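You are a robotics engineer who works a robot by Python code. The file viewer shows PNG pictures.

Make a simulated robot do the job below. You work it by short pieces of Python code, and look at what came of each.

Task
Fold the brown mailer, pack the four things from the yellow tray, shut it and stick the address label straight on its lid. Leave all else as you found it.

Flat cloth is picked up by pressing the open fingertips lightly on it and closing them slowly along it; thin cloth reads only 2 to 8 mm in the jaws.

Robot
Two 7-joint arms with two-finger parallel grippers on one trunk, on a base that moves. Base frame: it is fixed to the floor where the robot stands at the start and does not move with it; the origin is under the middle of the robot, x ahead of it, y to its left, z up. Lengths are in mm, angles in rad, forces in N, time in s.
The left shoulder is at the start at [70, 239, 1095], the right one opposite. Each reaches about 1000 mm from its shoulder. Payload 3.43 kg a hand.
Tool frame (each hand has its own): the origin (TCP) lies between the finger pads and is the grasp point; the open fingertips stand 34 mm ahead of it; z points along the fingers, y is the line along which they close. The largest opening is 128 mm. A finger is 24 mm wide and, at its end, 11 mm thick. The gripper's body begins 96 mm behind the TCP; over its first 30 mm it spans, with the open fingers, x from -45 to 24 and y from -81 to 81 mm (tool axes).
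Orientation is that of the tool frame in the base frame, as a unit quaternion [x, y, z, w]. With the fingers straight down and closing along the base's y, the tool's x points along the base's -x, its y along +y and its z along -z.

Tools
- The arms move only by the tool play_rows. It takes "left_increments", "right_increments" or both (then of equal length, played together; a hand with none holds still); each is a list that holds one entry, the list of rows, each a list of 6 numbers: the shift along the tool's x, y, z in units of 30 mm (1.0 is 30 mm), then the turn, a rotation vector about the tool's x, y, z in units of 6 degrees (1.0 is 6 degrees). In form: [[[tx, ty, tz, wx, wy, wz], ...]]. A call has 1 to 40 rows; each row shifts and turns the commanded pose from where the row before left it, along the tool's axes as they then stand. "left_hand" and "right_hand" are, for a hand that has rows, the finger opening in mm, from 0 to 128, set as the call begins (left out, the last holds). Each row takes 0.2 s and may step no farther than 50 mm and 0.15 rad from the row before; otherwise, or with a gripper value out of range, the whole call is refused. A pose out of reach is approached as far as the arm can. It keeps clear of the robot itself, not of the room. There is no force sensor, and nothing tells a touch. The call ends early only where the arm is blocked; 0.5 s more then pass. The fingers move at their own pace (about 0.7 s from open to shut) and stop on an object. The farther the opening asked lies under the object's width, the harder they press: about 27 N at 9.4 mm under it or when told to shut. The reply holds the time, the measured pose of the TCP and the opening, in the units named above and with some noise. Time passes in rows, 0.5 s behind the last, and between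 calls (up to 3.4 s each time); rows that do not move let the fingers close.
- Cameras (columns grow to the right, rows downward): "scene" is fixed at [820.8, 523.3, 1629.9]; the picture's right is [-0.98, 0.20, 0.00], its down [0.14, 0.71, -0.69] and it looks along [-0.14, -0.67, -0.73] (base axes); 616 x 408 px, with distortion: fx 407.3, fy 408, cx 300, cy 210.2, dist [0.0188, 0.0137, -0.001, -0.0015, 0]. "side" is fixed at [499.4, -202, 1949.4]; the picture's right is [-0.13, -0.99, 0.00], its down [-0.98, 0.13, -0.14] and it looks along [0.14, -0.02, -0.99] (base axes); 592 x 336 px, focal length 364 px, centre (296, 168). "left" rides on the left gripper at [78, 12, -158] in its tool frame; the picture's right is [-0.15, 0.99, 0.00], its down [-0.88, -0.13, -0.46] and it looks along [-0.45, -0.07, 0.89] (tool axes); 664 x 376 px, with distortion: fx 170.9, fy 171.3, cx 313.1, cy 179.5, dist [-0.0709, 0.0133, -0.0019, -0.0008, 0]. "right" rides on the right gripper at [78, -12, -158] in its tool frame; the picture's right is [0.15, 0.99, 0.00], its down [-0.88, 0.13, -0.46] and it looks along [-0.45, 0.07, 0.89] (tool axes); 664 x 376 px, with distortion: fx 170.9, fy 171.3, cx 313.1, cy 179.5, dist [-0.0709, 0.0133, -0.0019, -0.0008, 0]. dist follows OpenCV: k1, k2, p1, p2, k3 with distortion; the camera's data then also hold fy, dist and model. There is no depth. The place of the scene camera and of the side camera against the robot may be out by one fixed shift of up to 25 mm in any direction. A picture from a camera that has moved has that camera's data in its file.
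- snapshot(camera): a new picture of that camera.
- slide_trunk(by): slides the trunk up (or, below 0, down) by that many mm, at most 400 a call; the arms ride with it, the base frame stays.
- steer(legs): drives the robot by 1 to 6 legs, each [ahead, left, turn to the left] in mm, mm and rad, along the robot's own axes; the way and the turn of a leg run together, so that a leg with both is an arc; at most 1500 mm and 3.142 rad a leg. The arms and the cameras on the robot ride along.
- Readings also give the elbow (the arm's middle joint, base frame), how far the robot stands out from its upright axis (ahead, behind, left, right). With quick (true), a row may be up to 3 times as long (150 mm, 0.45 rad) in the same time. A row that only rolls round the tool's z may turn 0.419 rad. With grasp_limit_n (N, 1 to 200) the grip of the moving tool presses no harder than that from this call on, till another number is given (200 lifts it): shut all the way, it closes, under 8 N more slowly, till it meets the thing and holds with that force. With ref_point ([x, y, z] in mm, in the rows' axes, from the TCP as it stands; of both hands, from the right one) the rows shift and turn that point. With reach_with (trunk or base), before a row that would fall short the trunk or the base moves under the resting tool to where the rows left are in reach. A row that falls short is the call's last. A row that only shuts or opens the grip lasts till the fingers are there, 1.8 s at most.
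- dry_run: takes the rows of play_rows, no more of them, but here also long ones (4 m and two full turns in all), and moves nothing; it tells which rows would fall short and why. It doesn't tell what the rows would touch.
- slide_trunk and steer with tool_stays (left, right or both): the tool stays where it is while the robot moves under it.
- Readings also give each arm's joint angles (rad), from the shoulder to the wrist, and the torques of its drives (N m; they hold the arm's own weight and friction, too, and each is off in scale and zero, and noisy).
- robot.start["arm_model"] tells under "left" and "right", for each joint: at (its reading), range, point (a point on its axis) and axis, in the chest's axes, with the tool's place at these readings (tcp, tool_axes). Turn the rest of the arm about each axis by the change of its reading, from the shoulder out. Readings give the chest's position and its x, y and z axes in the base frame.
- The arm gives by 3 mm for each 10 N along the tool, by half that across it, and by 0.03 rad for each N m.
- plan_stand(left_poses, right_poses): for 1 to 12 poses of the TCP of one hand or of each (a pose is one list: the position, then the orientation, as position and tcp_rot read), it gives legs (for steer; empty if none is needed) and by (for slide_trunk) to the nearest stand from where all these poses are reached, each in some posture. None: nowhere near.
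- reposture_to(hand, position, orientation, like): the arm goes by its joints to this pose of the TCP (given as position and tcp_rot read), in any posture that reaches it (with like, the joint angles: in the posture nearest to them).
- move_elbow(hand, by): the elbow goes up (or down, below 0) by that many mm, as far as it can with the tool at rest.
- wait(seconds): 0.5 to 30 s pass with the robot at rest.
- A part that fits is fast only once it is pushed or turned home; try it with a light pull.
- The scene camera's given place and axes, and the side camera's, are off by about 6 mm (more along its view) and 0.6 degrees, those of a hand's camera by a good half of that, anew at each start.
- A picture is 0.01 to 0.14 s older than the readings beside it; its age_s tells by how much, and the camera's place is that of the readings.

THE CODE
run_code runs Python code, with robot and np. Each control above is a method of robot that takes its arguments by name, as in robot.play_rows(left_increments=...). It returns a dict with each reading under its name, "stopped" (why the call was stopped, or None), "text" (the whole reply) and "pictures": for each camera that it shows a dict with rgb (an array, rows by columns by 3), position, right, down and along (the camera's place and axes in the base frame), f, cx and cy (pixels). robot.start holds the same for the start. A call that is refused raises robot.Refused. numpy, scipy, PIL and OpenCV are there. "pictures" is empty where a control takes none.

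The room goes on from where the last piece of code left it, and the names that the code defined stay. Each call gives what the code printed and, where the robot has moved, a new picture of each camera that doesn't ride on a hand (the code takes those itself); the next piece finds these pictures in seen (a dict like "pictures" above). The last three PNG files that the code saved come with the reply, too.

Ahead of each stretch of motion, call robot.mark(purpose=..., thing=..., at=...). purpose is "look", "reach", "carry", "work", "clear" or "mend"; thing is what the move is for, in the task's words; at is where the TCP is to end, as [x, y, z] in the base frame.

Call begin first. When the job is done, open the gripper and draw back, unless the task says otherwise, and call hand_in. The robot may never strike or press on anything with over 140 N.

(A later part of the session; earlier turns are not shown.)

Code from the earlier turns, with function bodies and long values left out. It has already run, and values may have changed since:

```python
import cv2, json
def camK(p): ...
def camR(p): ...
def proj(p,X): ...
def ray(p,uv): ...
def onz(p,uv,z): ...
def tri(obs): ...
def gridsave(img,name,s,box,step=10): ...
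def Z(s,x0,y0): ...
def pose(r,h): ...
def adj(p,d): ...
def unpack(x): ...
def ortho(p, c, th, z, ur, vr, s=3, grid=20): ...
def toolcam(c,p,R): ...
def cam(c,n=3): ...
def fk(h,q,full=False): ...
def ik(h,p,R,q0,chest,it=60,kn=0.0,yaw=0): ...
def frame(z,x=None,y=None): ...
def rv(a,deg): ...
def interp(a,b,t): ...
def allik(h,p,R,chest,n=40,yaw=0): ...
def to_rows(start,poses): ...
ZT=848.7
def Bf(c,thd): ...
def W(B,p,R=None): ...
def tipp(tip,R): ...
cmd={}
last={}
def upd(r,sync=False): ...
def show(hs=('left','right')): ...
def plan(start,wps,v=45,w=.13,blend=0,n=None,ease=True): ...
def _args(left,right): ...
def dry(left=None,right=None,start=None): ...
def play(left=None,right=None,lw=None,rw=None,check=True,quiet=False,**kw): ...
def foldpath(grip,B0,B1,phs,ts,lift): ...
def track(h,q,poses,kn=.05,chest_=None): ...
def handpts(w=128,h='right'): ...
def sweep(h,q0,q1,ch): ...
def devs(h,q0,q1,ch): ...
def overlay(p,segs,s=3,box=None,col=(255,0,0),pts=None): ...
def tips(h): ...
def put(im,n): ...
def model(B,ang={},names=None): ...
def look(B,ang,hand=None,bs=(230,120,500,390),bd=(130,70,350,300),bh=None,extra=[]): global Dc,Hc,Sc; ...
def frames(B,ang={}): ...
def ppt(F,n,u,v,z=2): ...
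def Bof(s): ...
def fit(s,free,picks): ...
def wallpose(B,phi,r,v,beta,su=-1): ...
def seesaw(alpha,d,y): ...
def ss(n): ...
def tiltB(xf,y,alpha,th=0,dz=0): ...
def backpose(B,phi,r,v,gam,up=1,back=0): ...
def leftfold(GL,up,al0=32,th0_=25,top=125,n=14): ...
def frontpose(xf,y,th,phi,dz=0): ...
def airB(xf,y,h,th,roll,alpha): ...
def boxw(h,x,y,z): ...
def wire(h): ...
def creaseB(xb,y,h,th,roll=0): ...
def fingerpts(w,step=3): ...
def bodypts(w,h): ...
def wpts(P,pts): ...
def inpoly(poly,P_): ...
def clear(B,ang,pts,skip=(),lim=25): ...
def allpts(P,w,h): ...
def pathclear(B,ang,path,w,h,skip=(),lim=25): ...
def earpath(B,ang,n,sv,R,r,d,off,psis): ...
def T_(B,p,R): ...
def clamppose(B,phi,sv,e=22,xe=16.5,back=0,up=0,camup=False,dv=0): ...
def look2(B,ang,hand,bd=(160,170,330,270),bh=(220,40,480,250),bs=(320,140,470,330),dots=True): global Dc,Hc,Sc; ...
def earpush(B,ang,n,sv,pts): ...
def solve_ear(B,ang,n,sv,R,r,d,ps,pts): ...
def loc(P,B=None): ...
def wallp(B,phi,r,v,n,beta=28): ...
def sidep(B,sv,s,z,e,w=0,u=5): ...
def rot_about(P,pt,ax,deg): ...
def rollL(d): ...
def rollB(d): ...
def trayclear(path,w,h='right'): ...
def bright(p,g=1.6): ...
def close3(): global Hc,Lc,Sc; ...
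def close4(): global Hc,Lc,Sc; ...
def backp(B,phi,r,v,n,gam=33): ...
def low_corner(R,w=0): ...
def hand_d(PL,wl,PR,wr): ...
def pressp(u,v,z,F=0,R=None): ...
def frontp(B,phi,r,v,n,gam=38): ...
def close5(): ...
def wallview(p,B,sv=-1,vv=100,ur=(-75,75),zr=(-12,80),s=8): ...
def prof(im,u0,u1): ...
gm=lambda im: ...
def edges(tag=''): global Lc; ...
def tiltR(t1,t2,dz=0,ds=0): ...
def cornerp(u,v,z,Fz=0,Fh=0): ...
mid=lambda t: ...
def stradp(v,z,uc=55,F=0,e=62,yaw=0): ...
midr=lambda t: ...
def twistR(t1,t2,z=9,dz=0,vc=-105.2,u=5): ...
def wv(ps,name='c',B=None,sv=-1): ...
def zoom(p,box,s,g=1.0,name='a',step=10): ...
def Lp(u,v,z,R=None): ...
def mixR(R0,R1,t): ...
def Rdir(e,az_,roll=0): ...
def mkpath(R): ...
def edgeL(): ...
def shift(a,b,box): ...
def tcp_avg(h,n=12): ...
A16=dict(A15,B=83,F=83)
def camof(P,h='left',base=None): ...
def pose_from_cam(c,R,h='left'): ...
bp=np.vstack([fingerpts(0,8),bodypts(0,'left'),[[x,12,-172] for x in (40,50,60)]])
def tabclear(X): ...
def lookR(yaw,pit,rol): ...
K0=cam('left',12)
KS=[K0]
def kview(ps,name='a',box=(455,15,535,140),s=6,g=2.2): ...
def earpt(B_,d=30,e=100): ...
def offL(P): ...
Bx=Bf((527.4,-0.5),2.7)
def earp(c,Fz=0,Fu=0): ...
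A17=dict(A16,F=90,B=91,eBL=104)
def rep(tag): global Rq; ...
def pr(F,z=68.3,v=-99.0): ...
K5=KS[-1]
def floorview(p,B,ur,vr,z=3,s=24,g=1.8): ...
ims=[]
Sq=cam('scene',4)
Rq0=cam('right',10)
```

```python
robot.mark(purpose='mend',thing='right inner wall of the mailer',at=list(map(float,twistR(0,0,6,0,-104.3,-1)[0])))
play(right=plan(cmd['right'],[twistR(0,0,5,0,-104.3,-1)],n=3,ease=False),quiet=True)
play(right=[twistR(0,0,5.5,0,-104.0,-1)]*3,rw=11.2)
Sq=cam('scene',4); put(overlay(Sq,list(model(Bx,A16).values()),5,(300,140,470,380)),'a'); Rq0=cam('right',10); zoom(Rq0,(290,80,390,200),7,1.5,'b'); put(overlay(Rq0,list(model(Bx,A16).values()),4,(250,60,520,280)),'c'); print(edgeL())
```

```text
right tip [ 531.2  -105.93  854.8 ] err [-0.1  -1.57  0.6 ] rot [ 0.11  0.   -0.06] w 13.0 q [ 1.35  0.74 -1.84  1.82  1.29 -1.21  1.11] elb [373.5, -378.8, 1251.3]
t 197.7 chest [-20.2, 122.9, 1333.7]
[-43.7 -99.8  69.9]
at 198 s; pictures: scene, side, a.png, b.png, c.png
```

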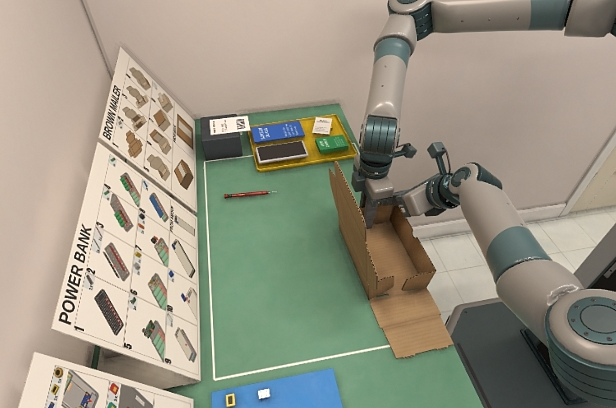

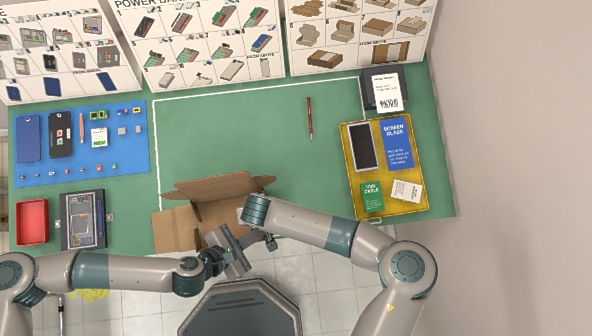

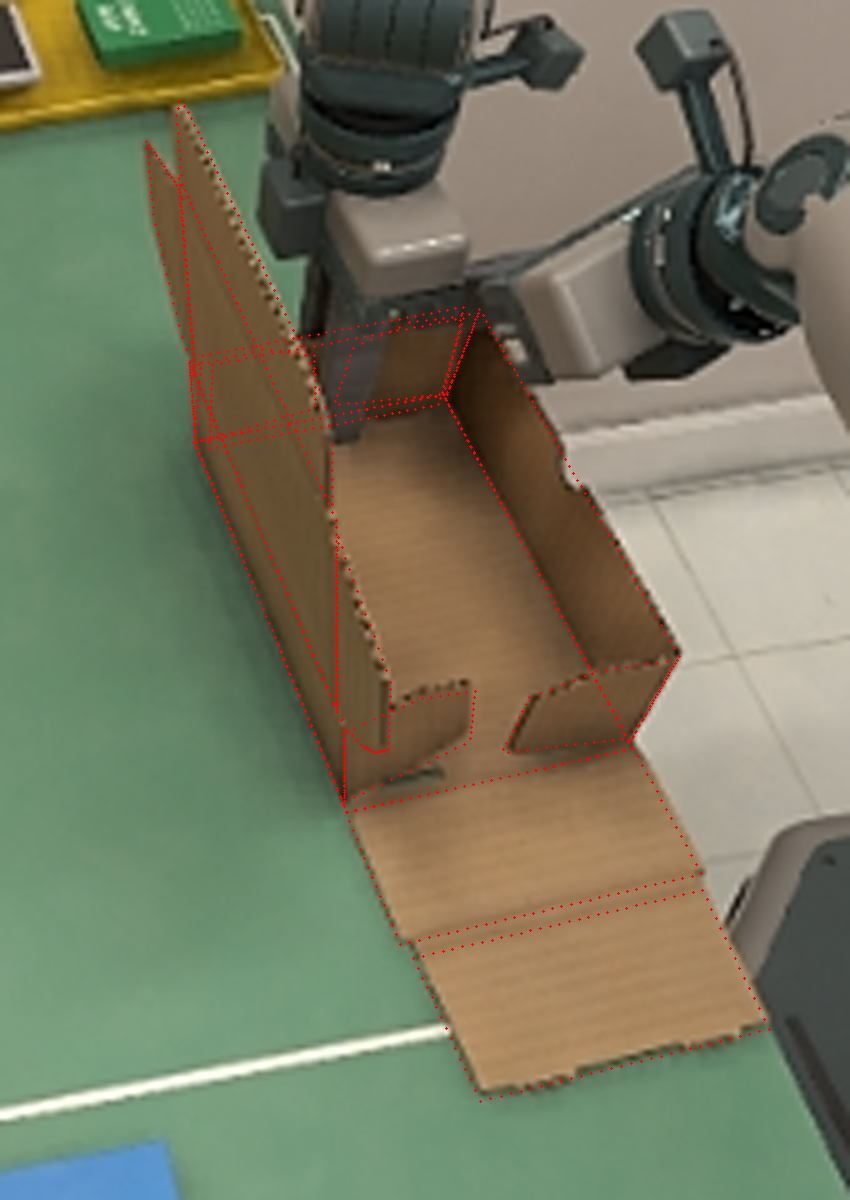

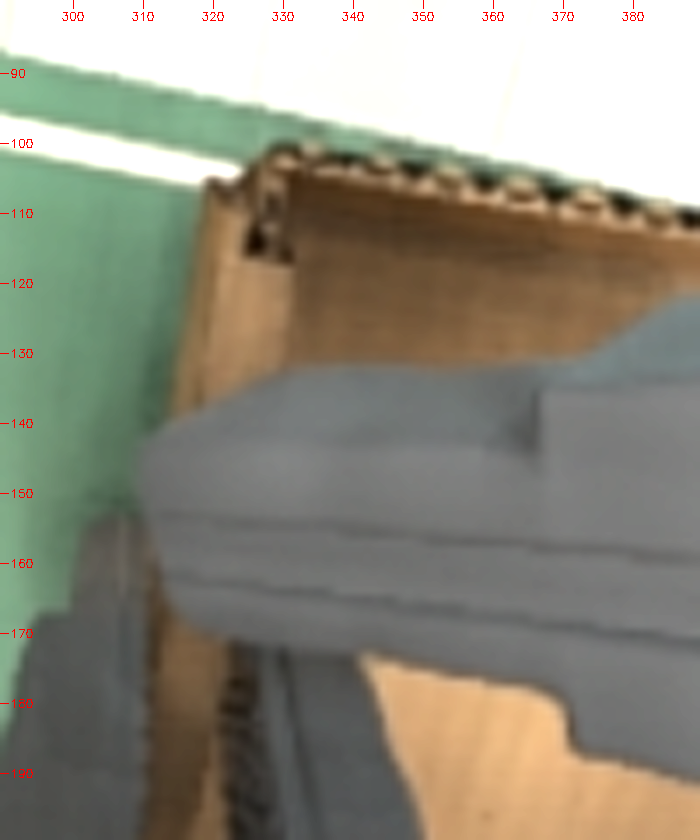

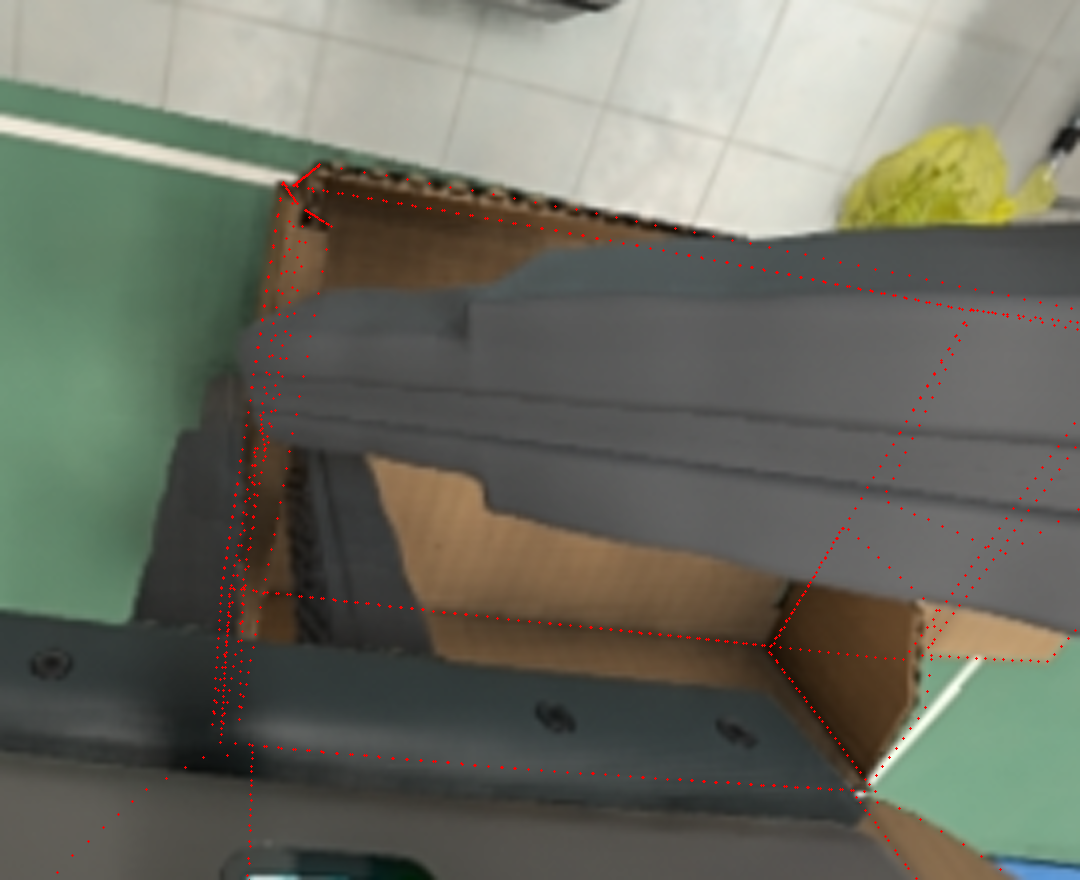

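```python
r=robot.snapshot(camera='right'); print({k:r[k] for k in r if 'width' in k or k=='time_s'}); print(r['text'][:600])
```

```text
{}
taken
at 198 s; pictures: none, as the robot has not moved
```

```python
robot.mark(purpose='work',thing='top of the right inner wall',at=list(map(float,pressp(-45,-101,66)[0])))
pth=plan(cmd['left'],[pr(0,70,-100.8),pr(18,68.3,-100.3)],n=3,ease=False)
play(left=pth,right=[cmd['right']]*3); Rq0=cam('right',10); rep('18'); zoom(Rq0,(290,80,390,200),7,1.5,'b');
```

```text
left tip [ 490.74 -111.1   925.42] err [-0.6   2.79  4.25] rot [ 0.07 -0.35 -0.07] w 0.1 q [ 1.22  0.14 -1.8   1.85 -2.62  0.83  0.93] elb [443.3, 394.9, 1178.8]
right tip [ 531.6  -105.93  854.6 ] err [ 0.3  -1.57  0.4 ] rot [0.11 0.   0.16] w 12.5 q [ 1.35  0.73 -1.84  1.82  1.29 -1.21  1.11] elb [373.5, -378.8, 1251.3]
t 198.5 chest [-20.5, 123.3, 1333.8]
18 [ -44.9 -101.1   68.1] [ -44.7 -100.7   67.9] [('front', [0.0, -0.0]), ('stripc', [0.02, 0.0]), ('Lf', [0.02, 0.01])]
at 199 s; pictures: scene, side, b.png
```

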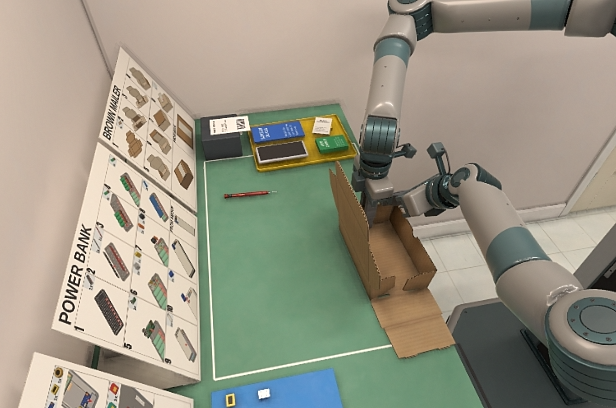

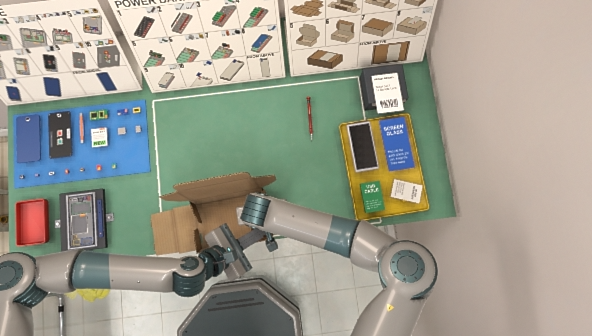

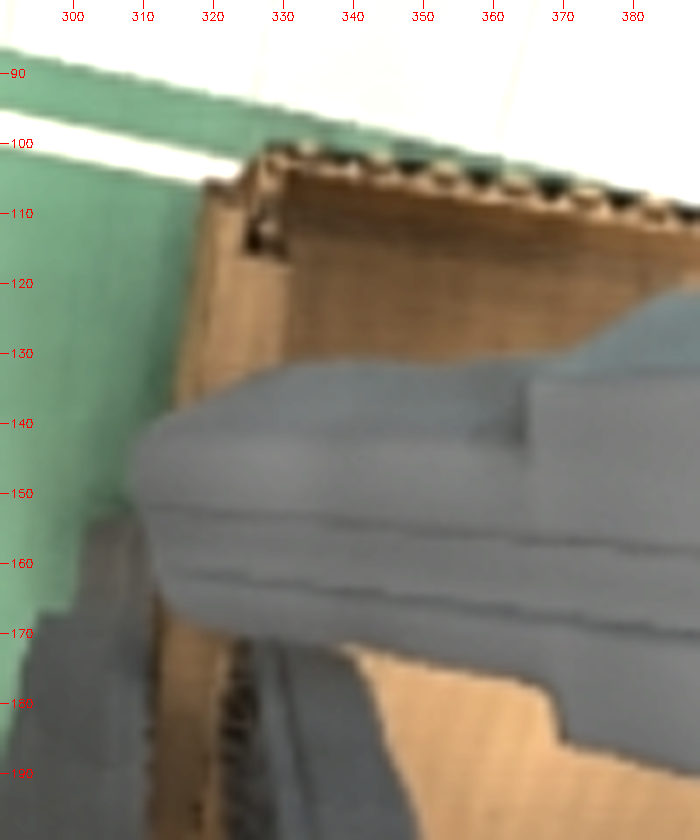

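```python
robot.mark(purpose='work',thing='right inner wall of the mailer',at=list(map(float,cmd['right'][0])))
for lim in (7.5,12,17):
    play(right=[cmd['right']]*3,rw=0,grasp_limit_n=lim,quiet=True); print(lim,'w',last['right_width'],end=' '); rep('')
    if last['right_width']<11.3: break
put(np.hstack([zoom(p,(290,80,390,200),7,1.5,None) for p in (Rq0,Rq)]),'b')
```

```text
7.5 w 8.8  [ -45.1 -101.1   67.7] [ -45.  -100.9   67.5] [('front', [1.09, 0.58]), ('stripc', [1.5, 0.22]), ('Lf', [1.48, 0.17])]
at 200 s; pictures: scene, side, b.png
```

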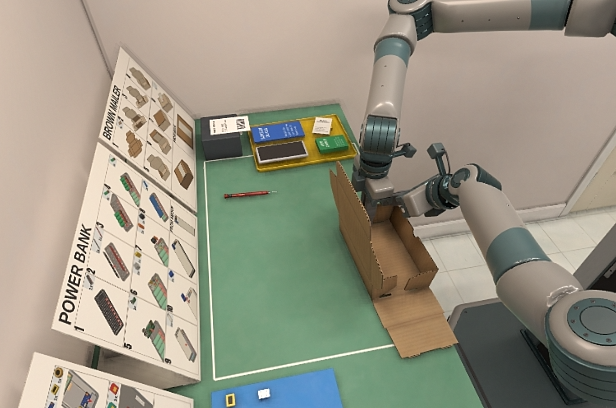

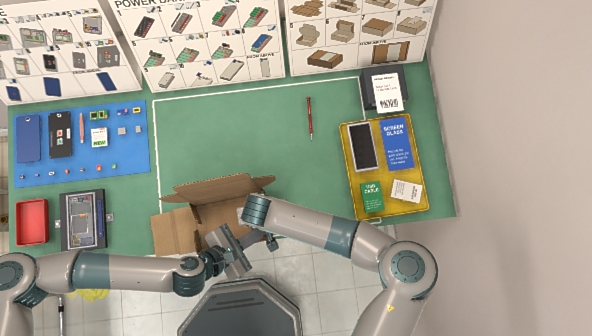

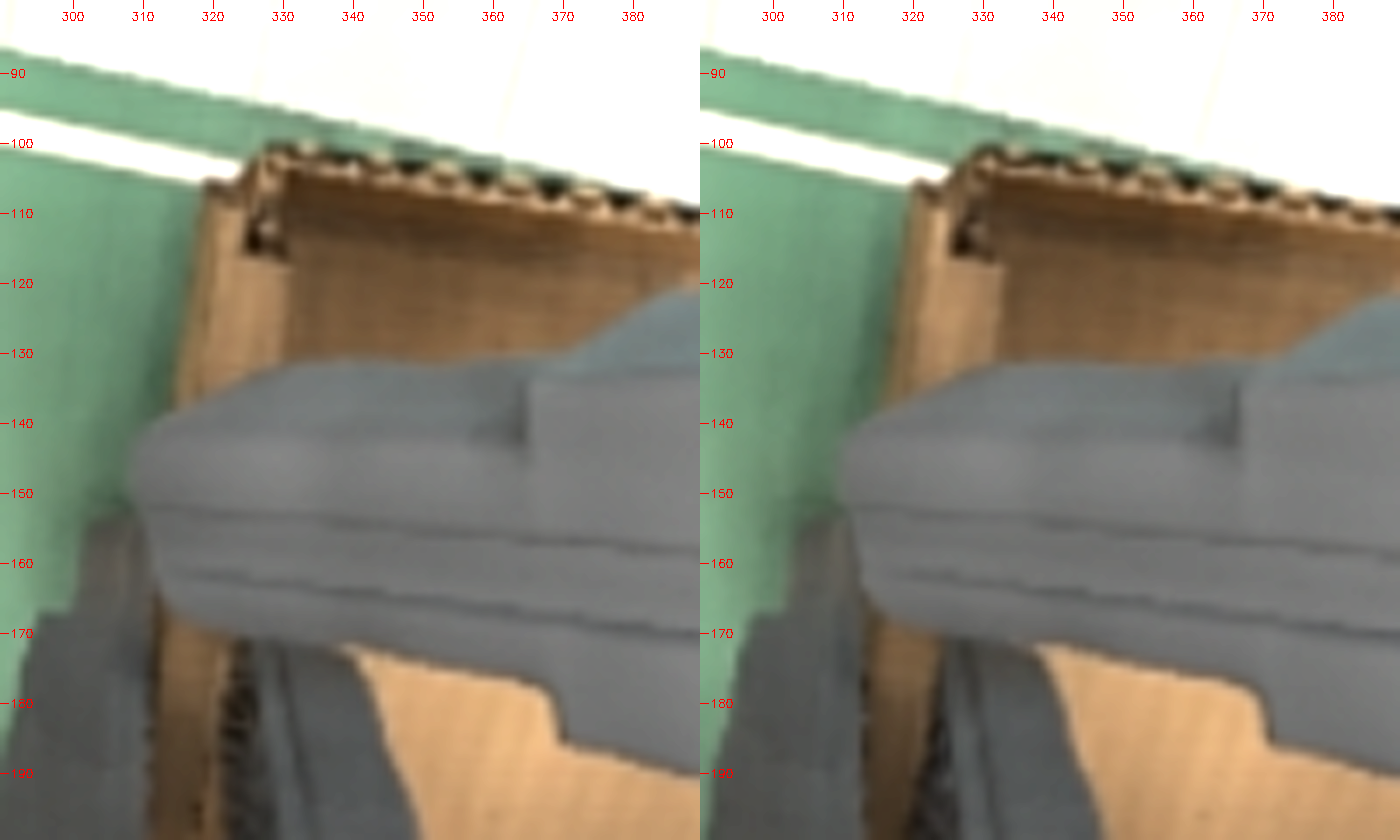

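```python
S1=cam('scene',8); Rq0=cam('right',10)
robot.mark(purpose='work',thing='top of the right inner wall',at=list(map(float,pressp(-45,-101,66)[0])))
play(left=plan(cmd['left'],[pr(82,67.5,v=-99.3)],n=5,ease=False)); rep('82'); S2=cam('scene',8)
print('w',last['right_width'],'lid',shift(S1,S2,(325,155,350,190)),'front',shift(S1,S2,(425,255,445,280)),'panel',shift(S1,S2,(392,340,460,362)))
put(np.hstack([zoom(p,(290,80,390,200),7,1.5,None) for p in (Rq0,Rq)]),'b')
```

```text
left tip [ 491.28 -111.95  924.87] err [-2.06  5.75 18.25] rot [-0.94 -0.67 -0.29] w 0.1 q [ 1.2   0.15 -1.79  1.84 -2.64  0.8   0.92] elb [444.0, 395.2, 1174.9]
t 201.2 chest [-23.1, 125.6, 1333.2]
82 [ -44.4 -101.9   67.6] [ -46.1 -100.7   64.4] [('front', [-0.48, 0.51]), ('stripc', [-0.39, -0.01]), ('Lf', [-0.07, -0.98])]
w 9.1 lid (0.898, array([ 0.46, -0.19])) front (0.993, array([-0.1 , -0.86])) panel (0.942, array([ 0.46, -0.72]))
at 203 s; pictures: scene, side, b.png
```

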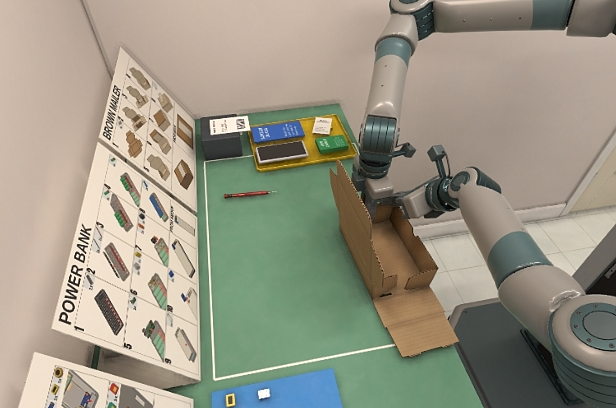

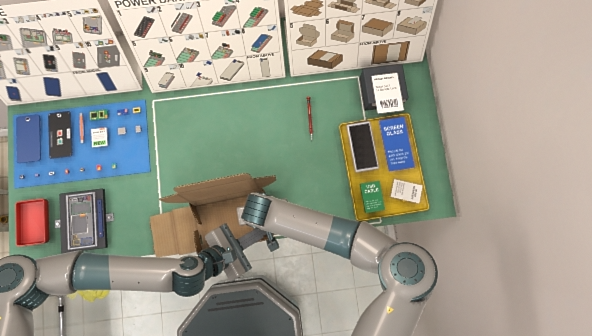

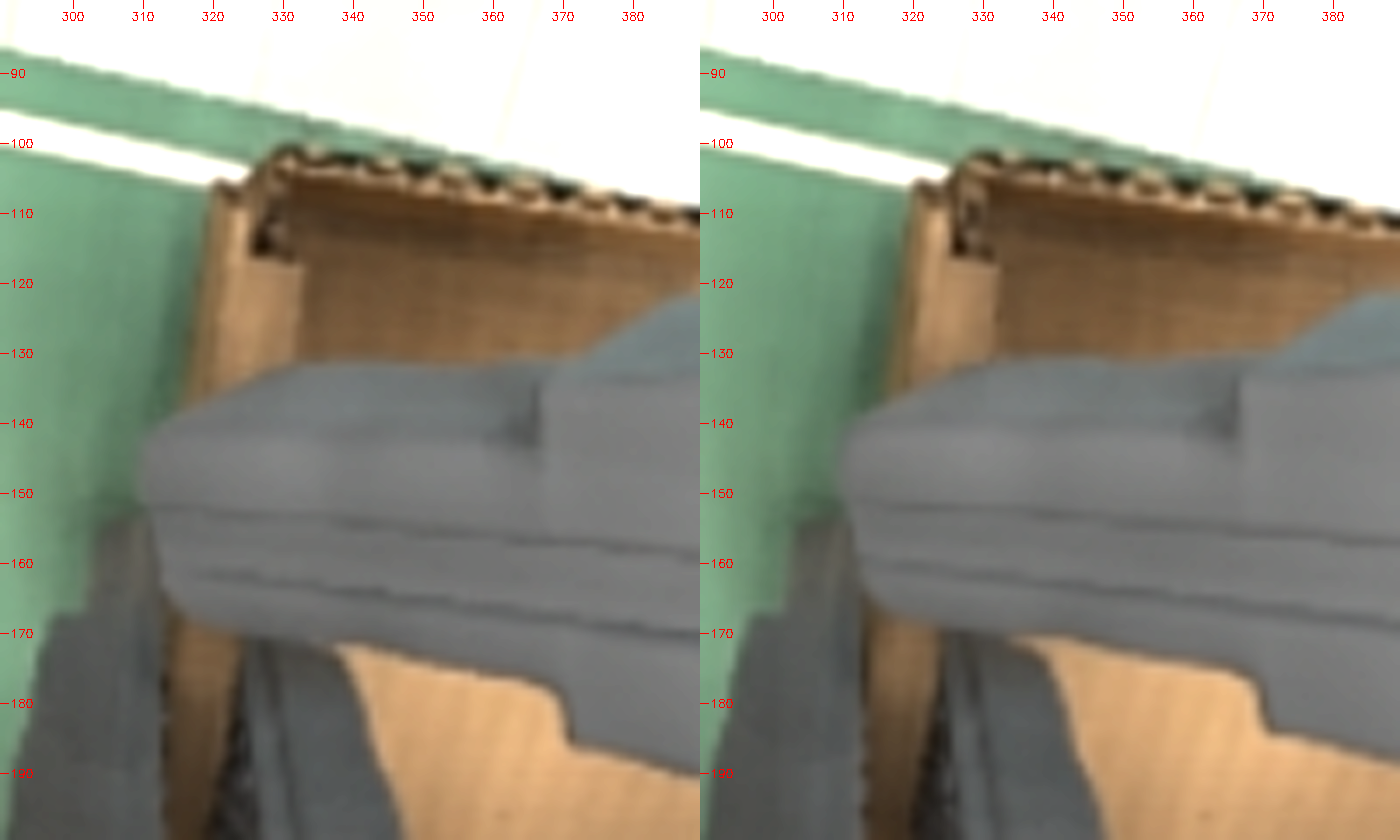

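```python
look(Bx,A16,None); rep('now'); S3=cam('scene',8)
print('lid',shift(S2,S3,(325,155,350,190)),'front',shift(S2,S3,(425,255,445,280)),'panel',shift(S2,S3,(392,340,460,362)))
put(overlay(Rq,list(model(Bx,A16).values()),4,(250,60,560,280)),'c')
```

```text
now [ -44.4 -101.9   67.6] [ -46.1 -100.7   64.4] [('front', [-0.51, 0.61]), ('stripc', [-0.32, 0.04]), ('Lf', [-0.01, -1.06])]
lid (1.0, array([-0.  ,  0.01])) front (1.0, array([0.  , 0.01])) panel (1.0, array([-0., -0.]))
at 203 s; pictures: a.png, b.png, c.png
```

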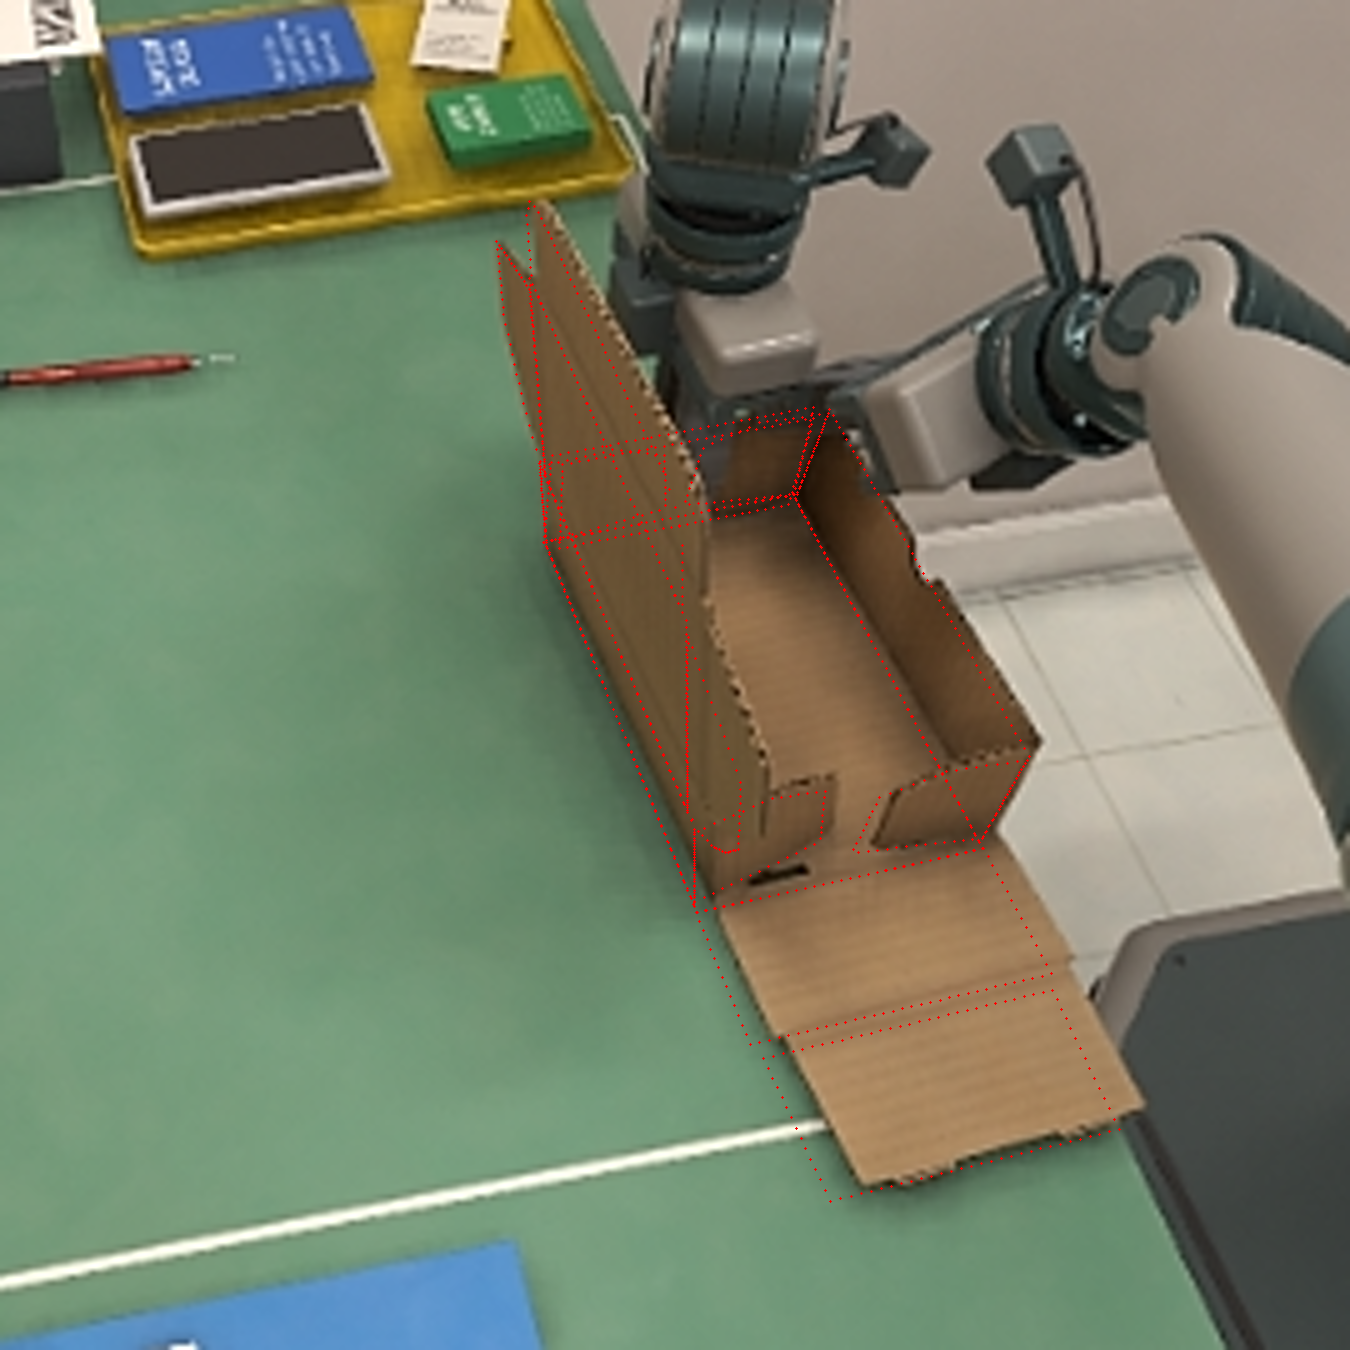

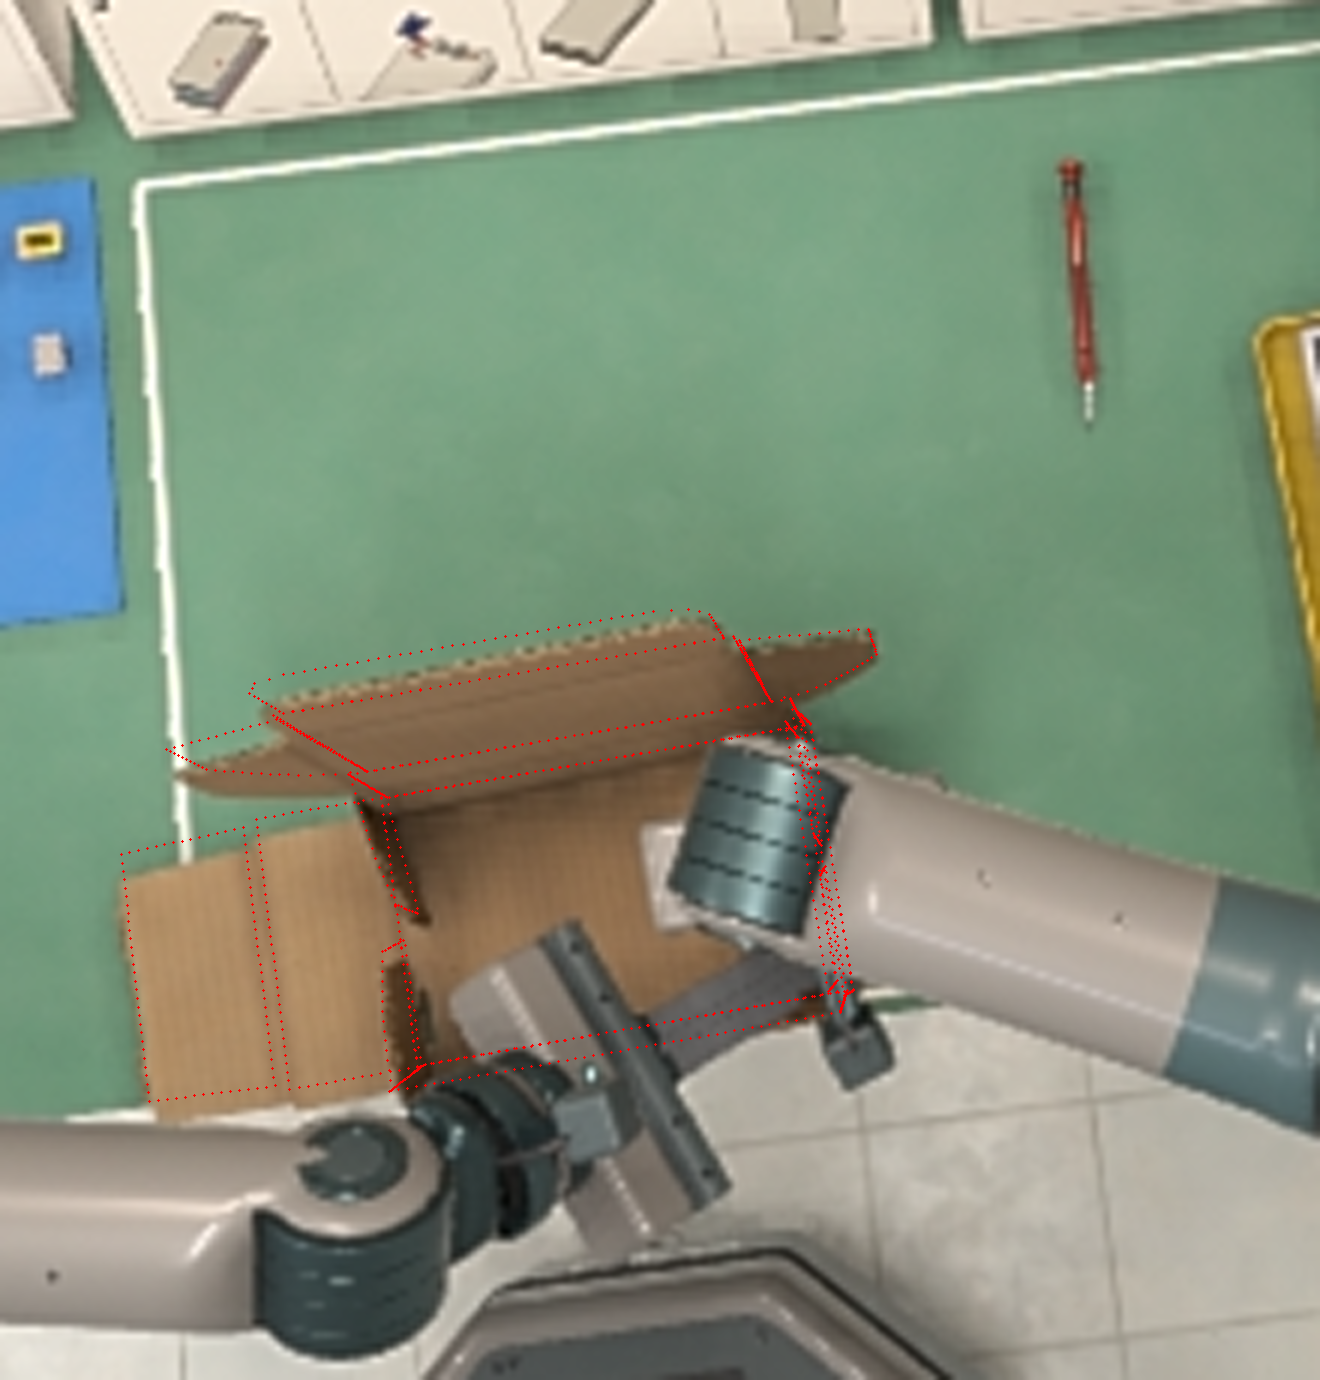

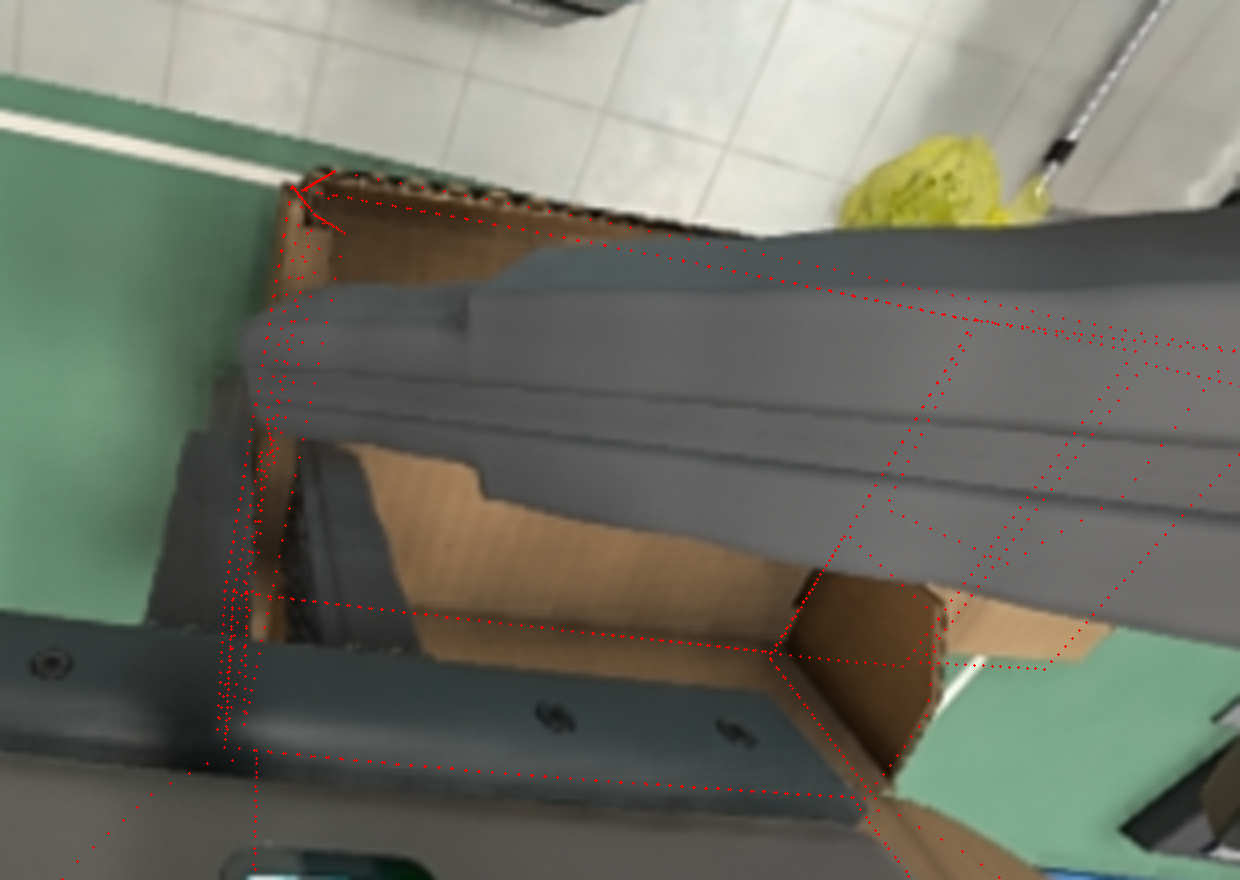

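```python
def rep2(tag):
    global Rq
    Rq=cam('right',10); S=cam('scene',6)
    print(tag,[(nm,shift(Rq0,Rq,bx)[1].tolist()) for nm,bx in [('front',(340,98,380,112)),('stripc',(326,113,338,124)),('outer',(317,102,325,120)),('Lf',(305,128,366,165))]],'lid',shift(S1,S,(325,155,350,190))[1],'panel',shift(S1,S,(392,340,460,362))[1])
rep2('t0')
play(left=plan(cmd['left'],[pr(86,67,v=-97.3)],n=2,ease=False),right=[cmd['right']]*2); rep2('t1')
r=robot.wait(seconds=4); upd(r); rep2('t5'); show()
```

```text
t0 [('front', [-0.44, 0.4]), ('stripc', [-0.34, 0.06]), ('outer', [-0.14, -0.04]), ('Lf', [-0.01, -1.09])] lid [ 0.48 -0.18] panel [ 0.45 -0.72]
left tip [ 490.62 -111.68  922.97] err [-2.69  4.32 17.74] rot [-1.01 -0.5  -0.26] w 0.1 q [ 1.2   0.15 -1.79  1.84 -2.64  0.8   0.92] elb [439.2, 398.3, 1174.1]
right tip [ 531.73 -107.6   854.  ] err [ 0.5  -3.37 -0.2 ] rot [0.34 0.12 0.39] w 9.2 q [ 1.35  0.74 -1.84  1.81  1.3  -1.21  1.09] elb [368.6, -380.9, 1254.0]
t 203.9 chest [-22.8, 125.2, 1333.0]
t1 [('front', [-0.32, 0.51]), ('stripc', [-0.22, 0.02]), ('outer', [-0.1, -0.02]), ('Lf', [0.04, -1.23])] lid [ 0.78 -0.23] panel [ 0.36 -0.54]
t5 [('front', [-0.05, 0.59]), ('stripc', [-0.15, -0.1]), ('outer', [-0.14, -0.02]), ('Lf', [0.14, -1.1])] lid [ 1.09 -0.26] panel [ 0.12 -0.37]
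left tip [ 490.73 -111.54  922.83] err [-2.59  4.52 17.54] rot [-1.15 -0.53 -0.27] w 0.1 q [ 1.2   0.15 -1.79  1.84 -2.64  0.8   0.92] elb [439.2, 398.6, 1173.6]
right tip [ 531.73 -107.83  854.  ] err [ 0.5  -3.47 -0.2 ] rot [0.11 0.12 0.39] w 9.2 q [ 1.35  0.74 -1.84  1.81  1.3  -1.21  1.09] elb [369.5, -376.8, 1253.8]
t 208.3 chest [-22.9, 125.1, 1333.0]
at 208 s; pictures: scene, side
```

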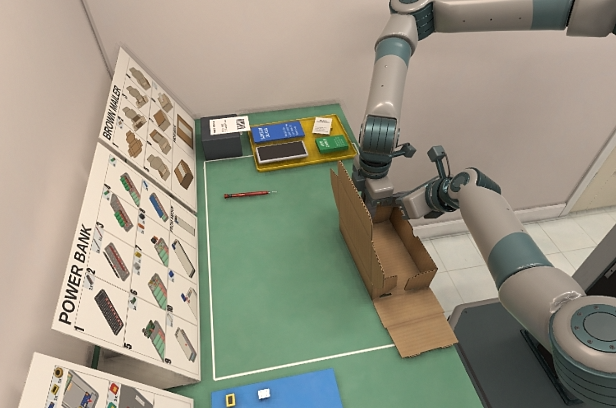

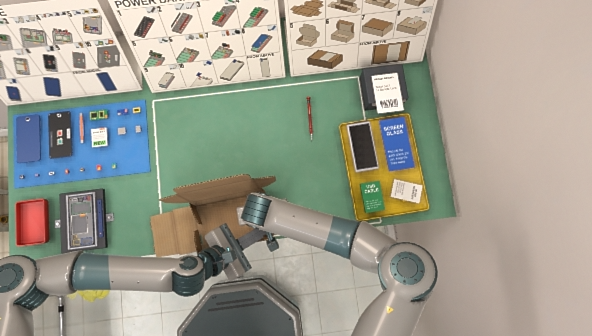

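```python
robot.mark(purpose='mend',thing='front wall of the mailer',at=list(map(float,Lp(-96,-66,44)[0])))
play(left=plan(cmd['left'],[pr(35,67,v=-99)],n=3,ease=False),right=plan(cmd['right'],[twistR(0,0,12,4,-105,-1)],n=3,ease=False))
pl=plan(cmd['left'],[pr(0,68,-100),pr(0,80,-96),Lp(-80,-80,88),Lp(-100,-68,66),Lp(-97,-66,44)],v=22,blend=1)
pr_=plan(cmd['right'],[twistR(0,0,12,0,-104.8,-1),twistR(.6,.6,12,-8,-104.5,-1)],n=len(pl))
print([clear(Bx,A16,wpts(p,bp),lim=10) for p in pl])
play(left=pl[:1],right=[twistR(0,0,12,0,-104.8,-1)],rw=0,grasp_limit_n=200,quiet=True)
play(left=pl[1:],right=plan(cmd['right'],[twistR(.6,.6,12,-8,-104.5,-1)],n=len(pl)-1))
look(Bx,A16,'right',bh=(250,60,520,280))
```

```text
left tip [ 489.4  -111.82  924.65] err [-2.27  2.25  8.32] rot [-0.52 -0.38 -0.47] w 0.1 q [ 1.22  0.15 -1.8   1.85 -2.63  0.81  0.93] elb [443.9, 400.2, 1179.1]
right tip [ 530.1  -107.73  859.8 ] err [-1.45 -2.37 -4.9 ] rot [ 0.12 -0.34  0.28] w 9.3 q [ 1.38  0.74 -1.86  1.83  1.3  -1.2   1.11] elb [370.3, -383.0, 1260.8]
t 209.2 chest [-21.4, 123.4, 1334.2]
[{'eFR': 1.9, 'oR': 1.8, 'iR': 1.0}, {}, {}, {}, {'F': 9.4}, {}, {}, {}]
left tip [433.99 -68.51 893.85] err [0.4  2.48 1.18] rot [ 0.14 -0.14 -0.24] w 0.1 q [ 1.12  0.24 -1.84  2.01 -2.79  0.91  1.  ] elb [423.7, 433.9, 1138.8]
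right tip [ 531.17 -105.72  857.71] err [ 0.38 -0.37  5.  ] rot [0.49 0.96 0.15] w 8.9 q [ 1.37  0.72 -1.86  1.81  1.32 -1.22  1.1 ] elb [376.2, -374.8, 1257.3]
t 212.3 chest [-21.4, 124.6, 1333.4]
at 212 s; pictures: scene, side, a.png, b.png, c.png
```

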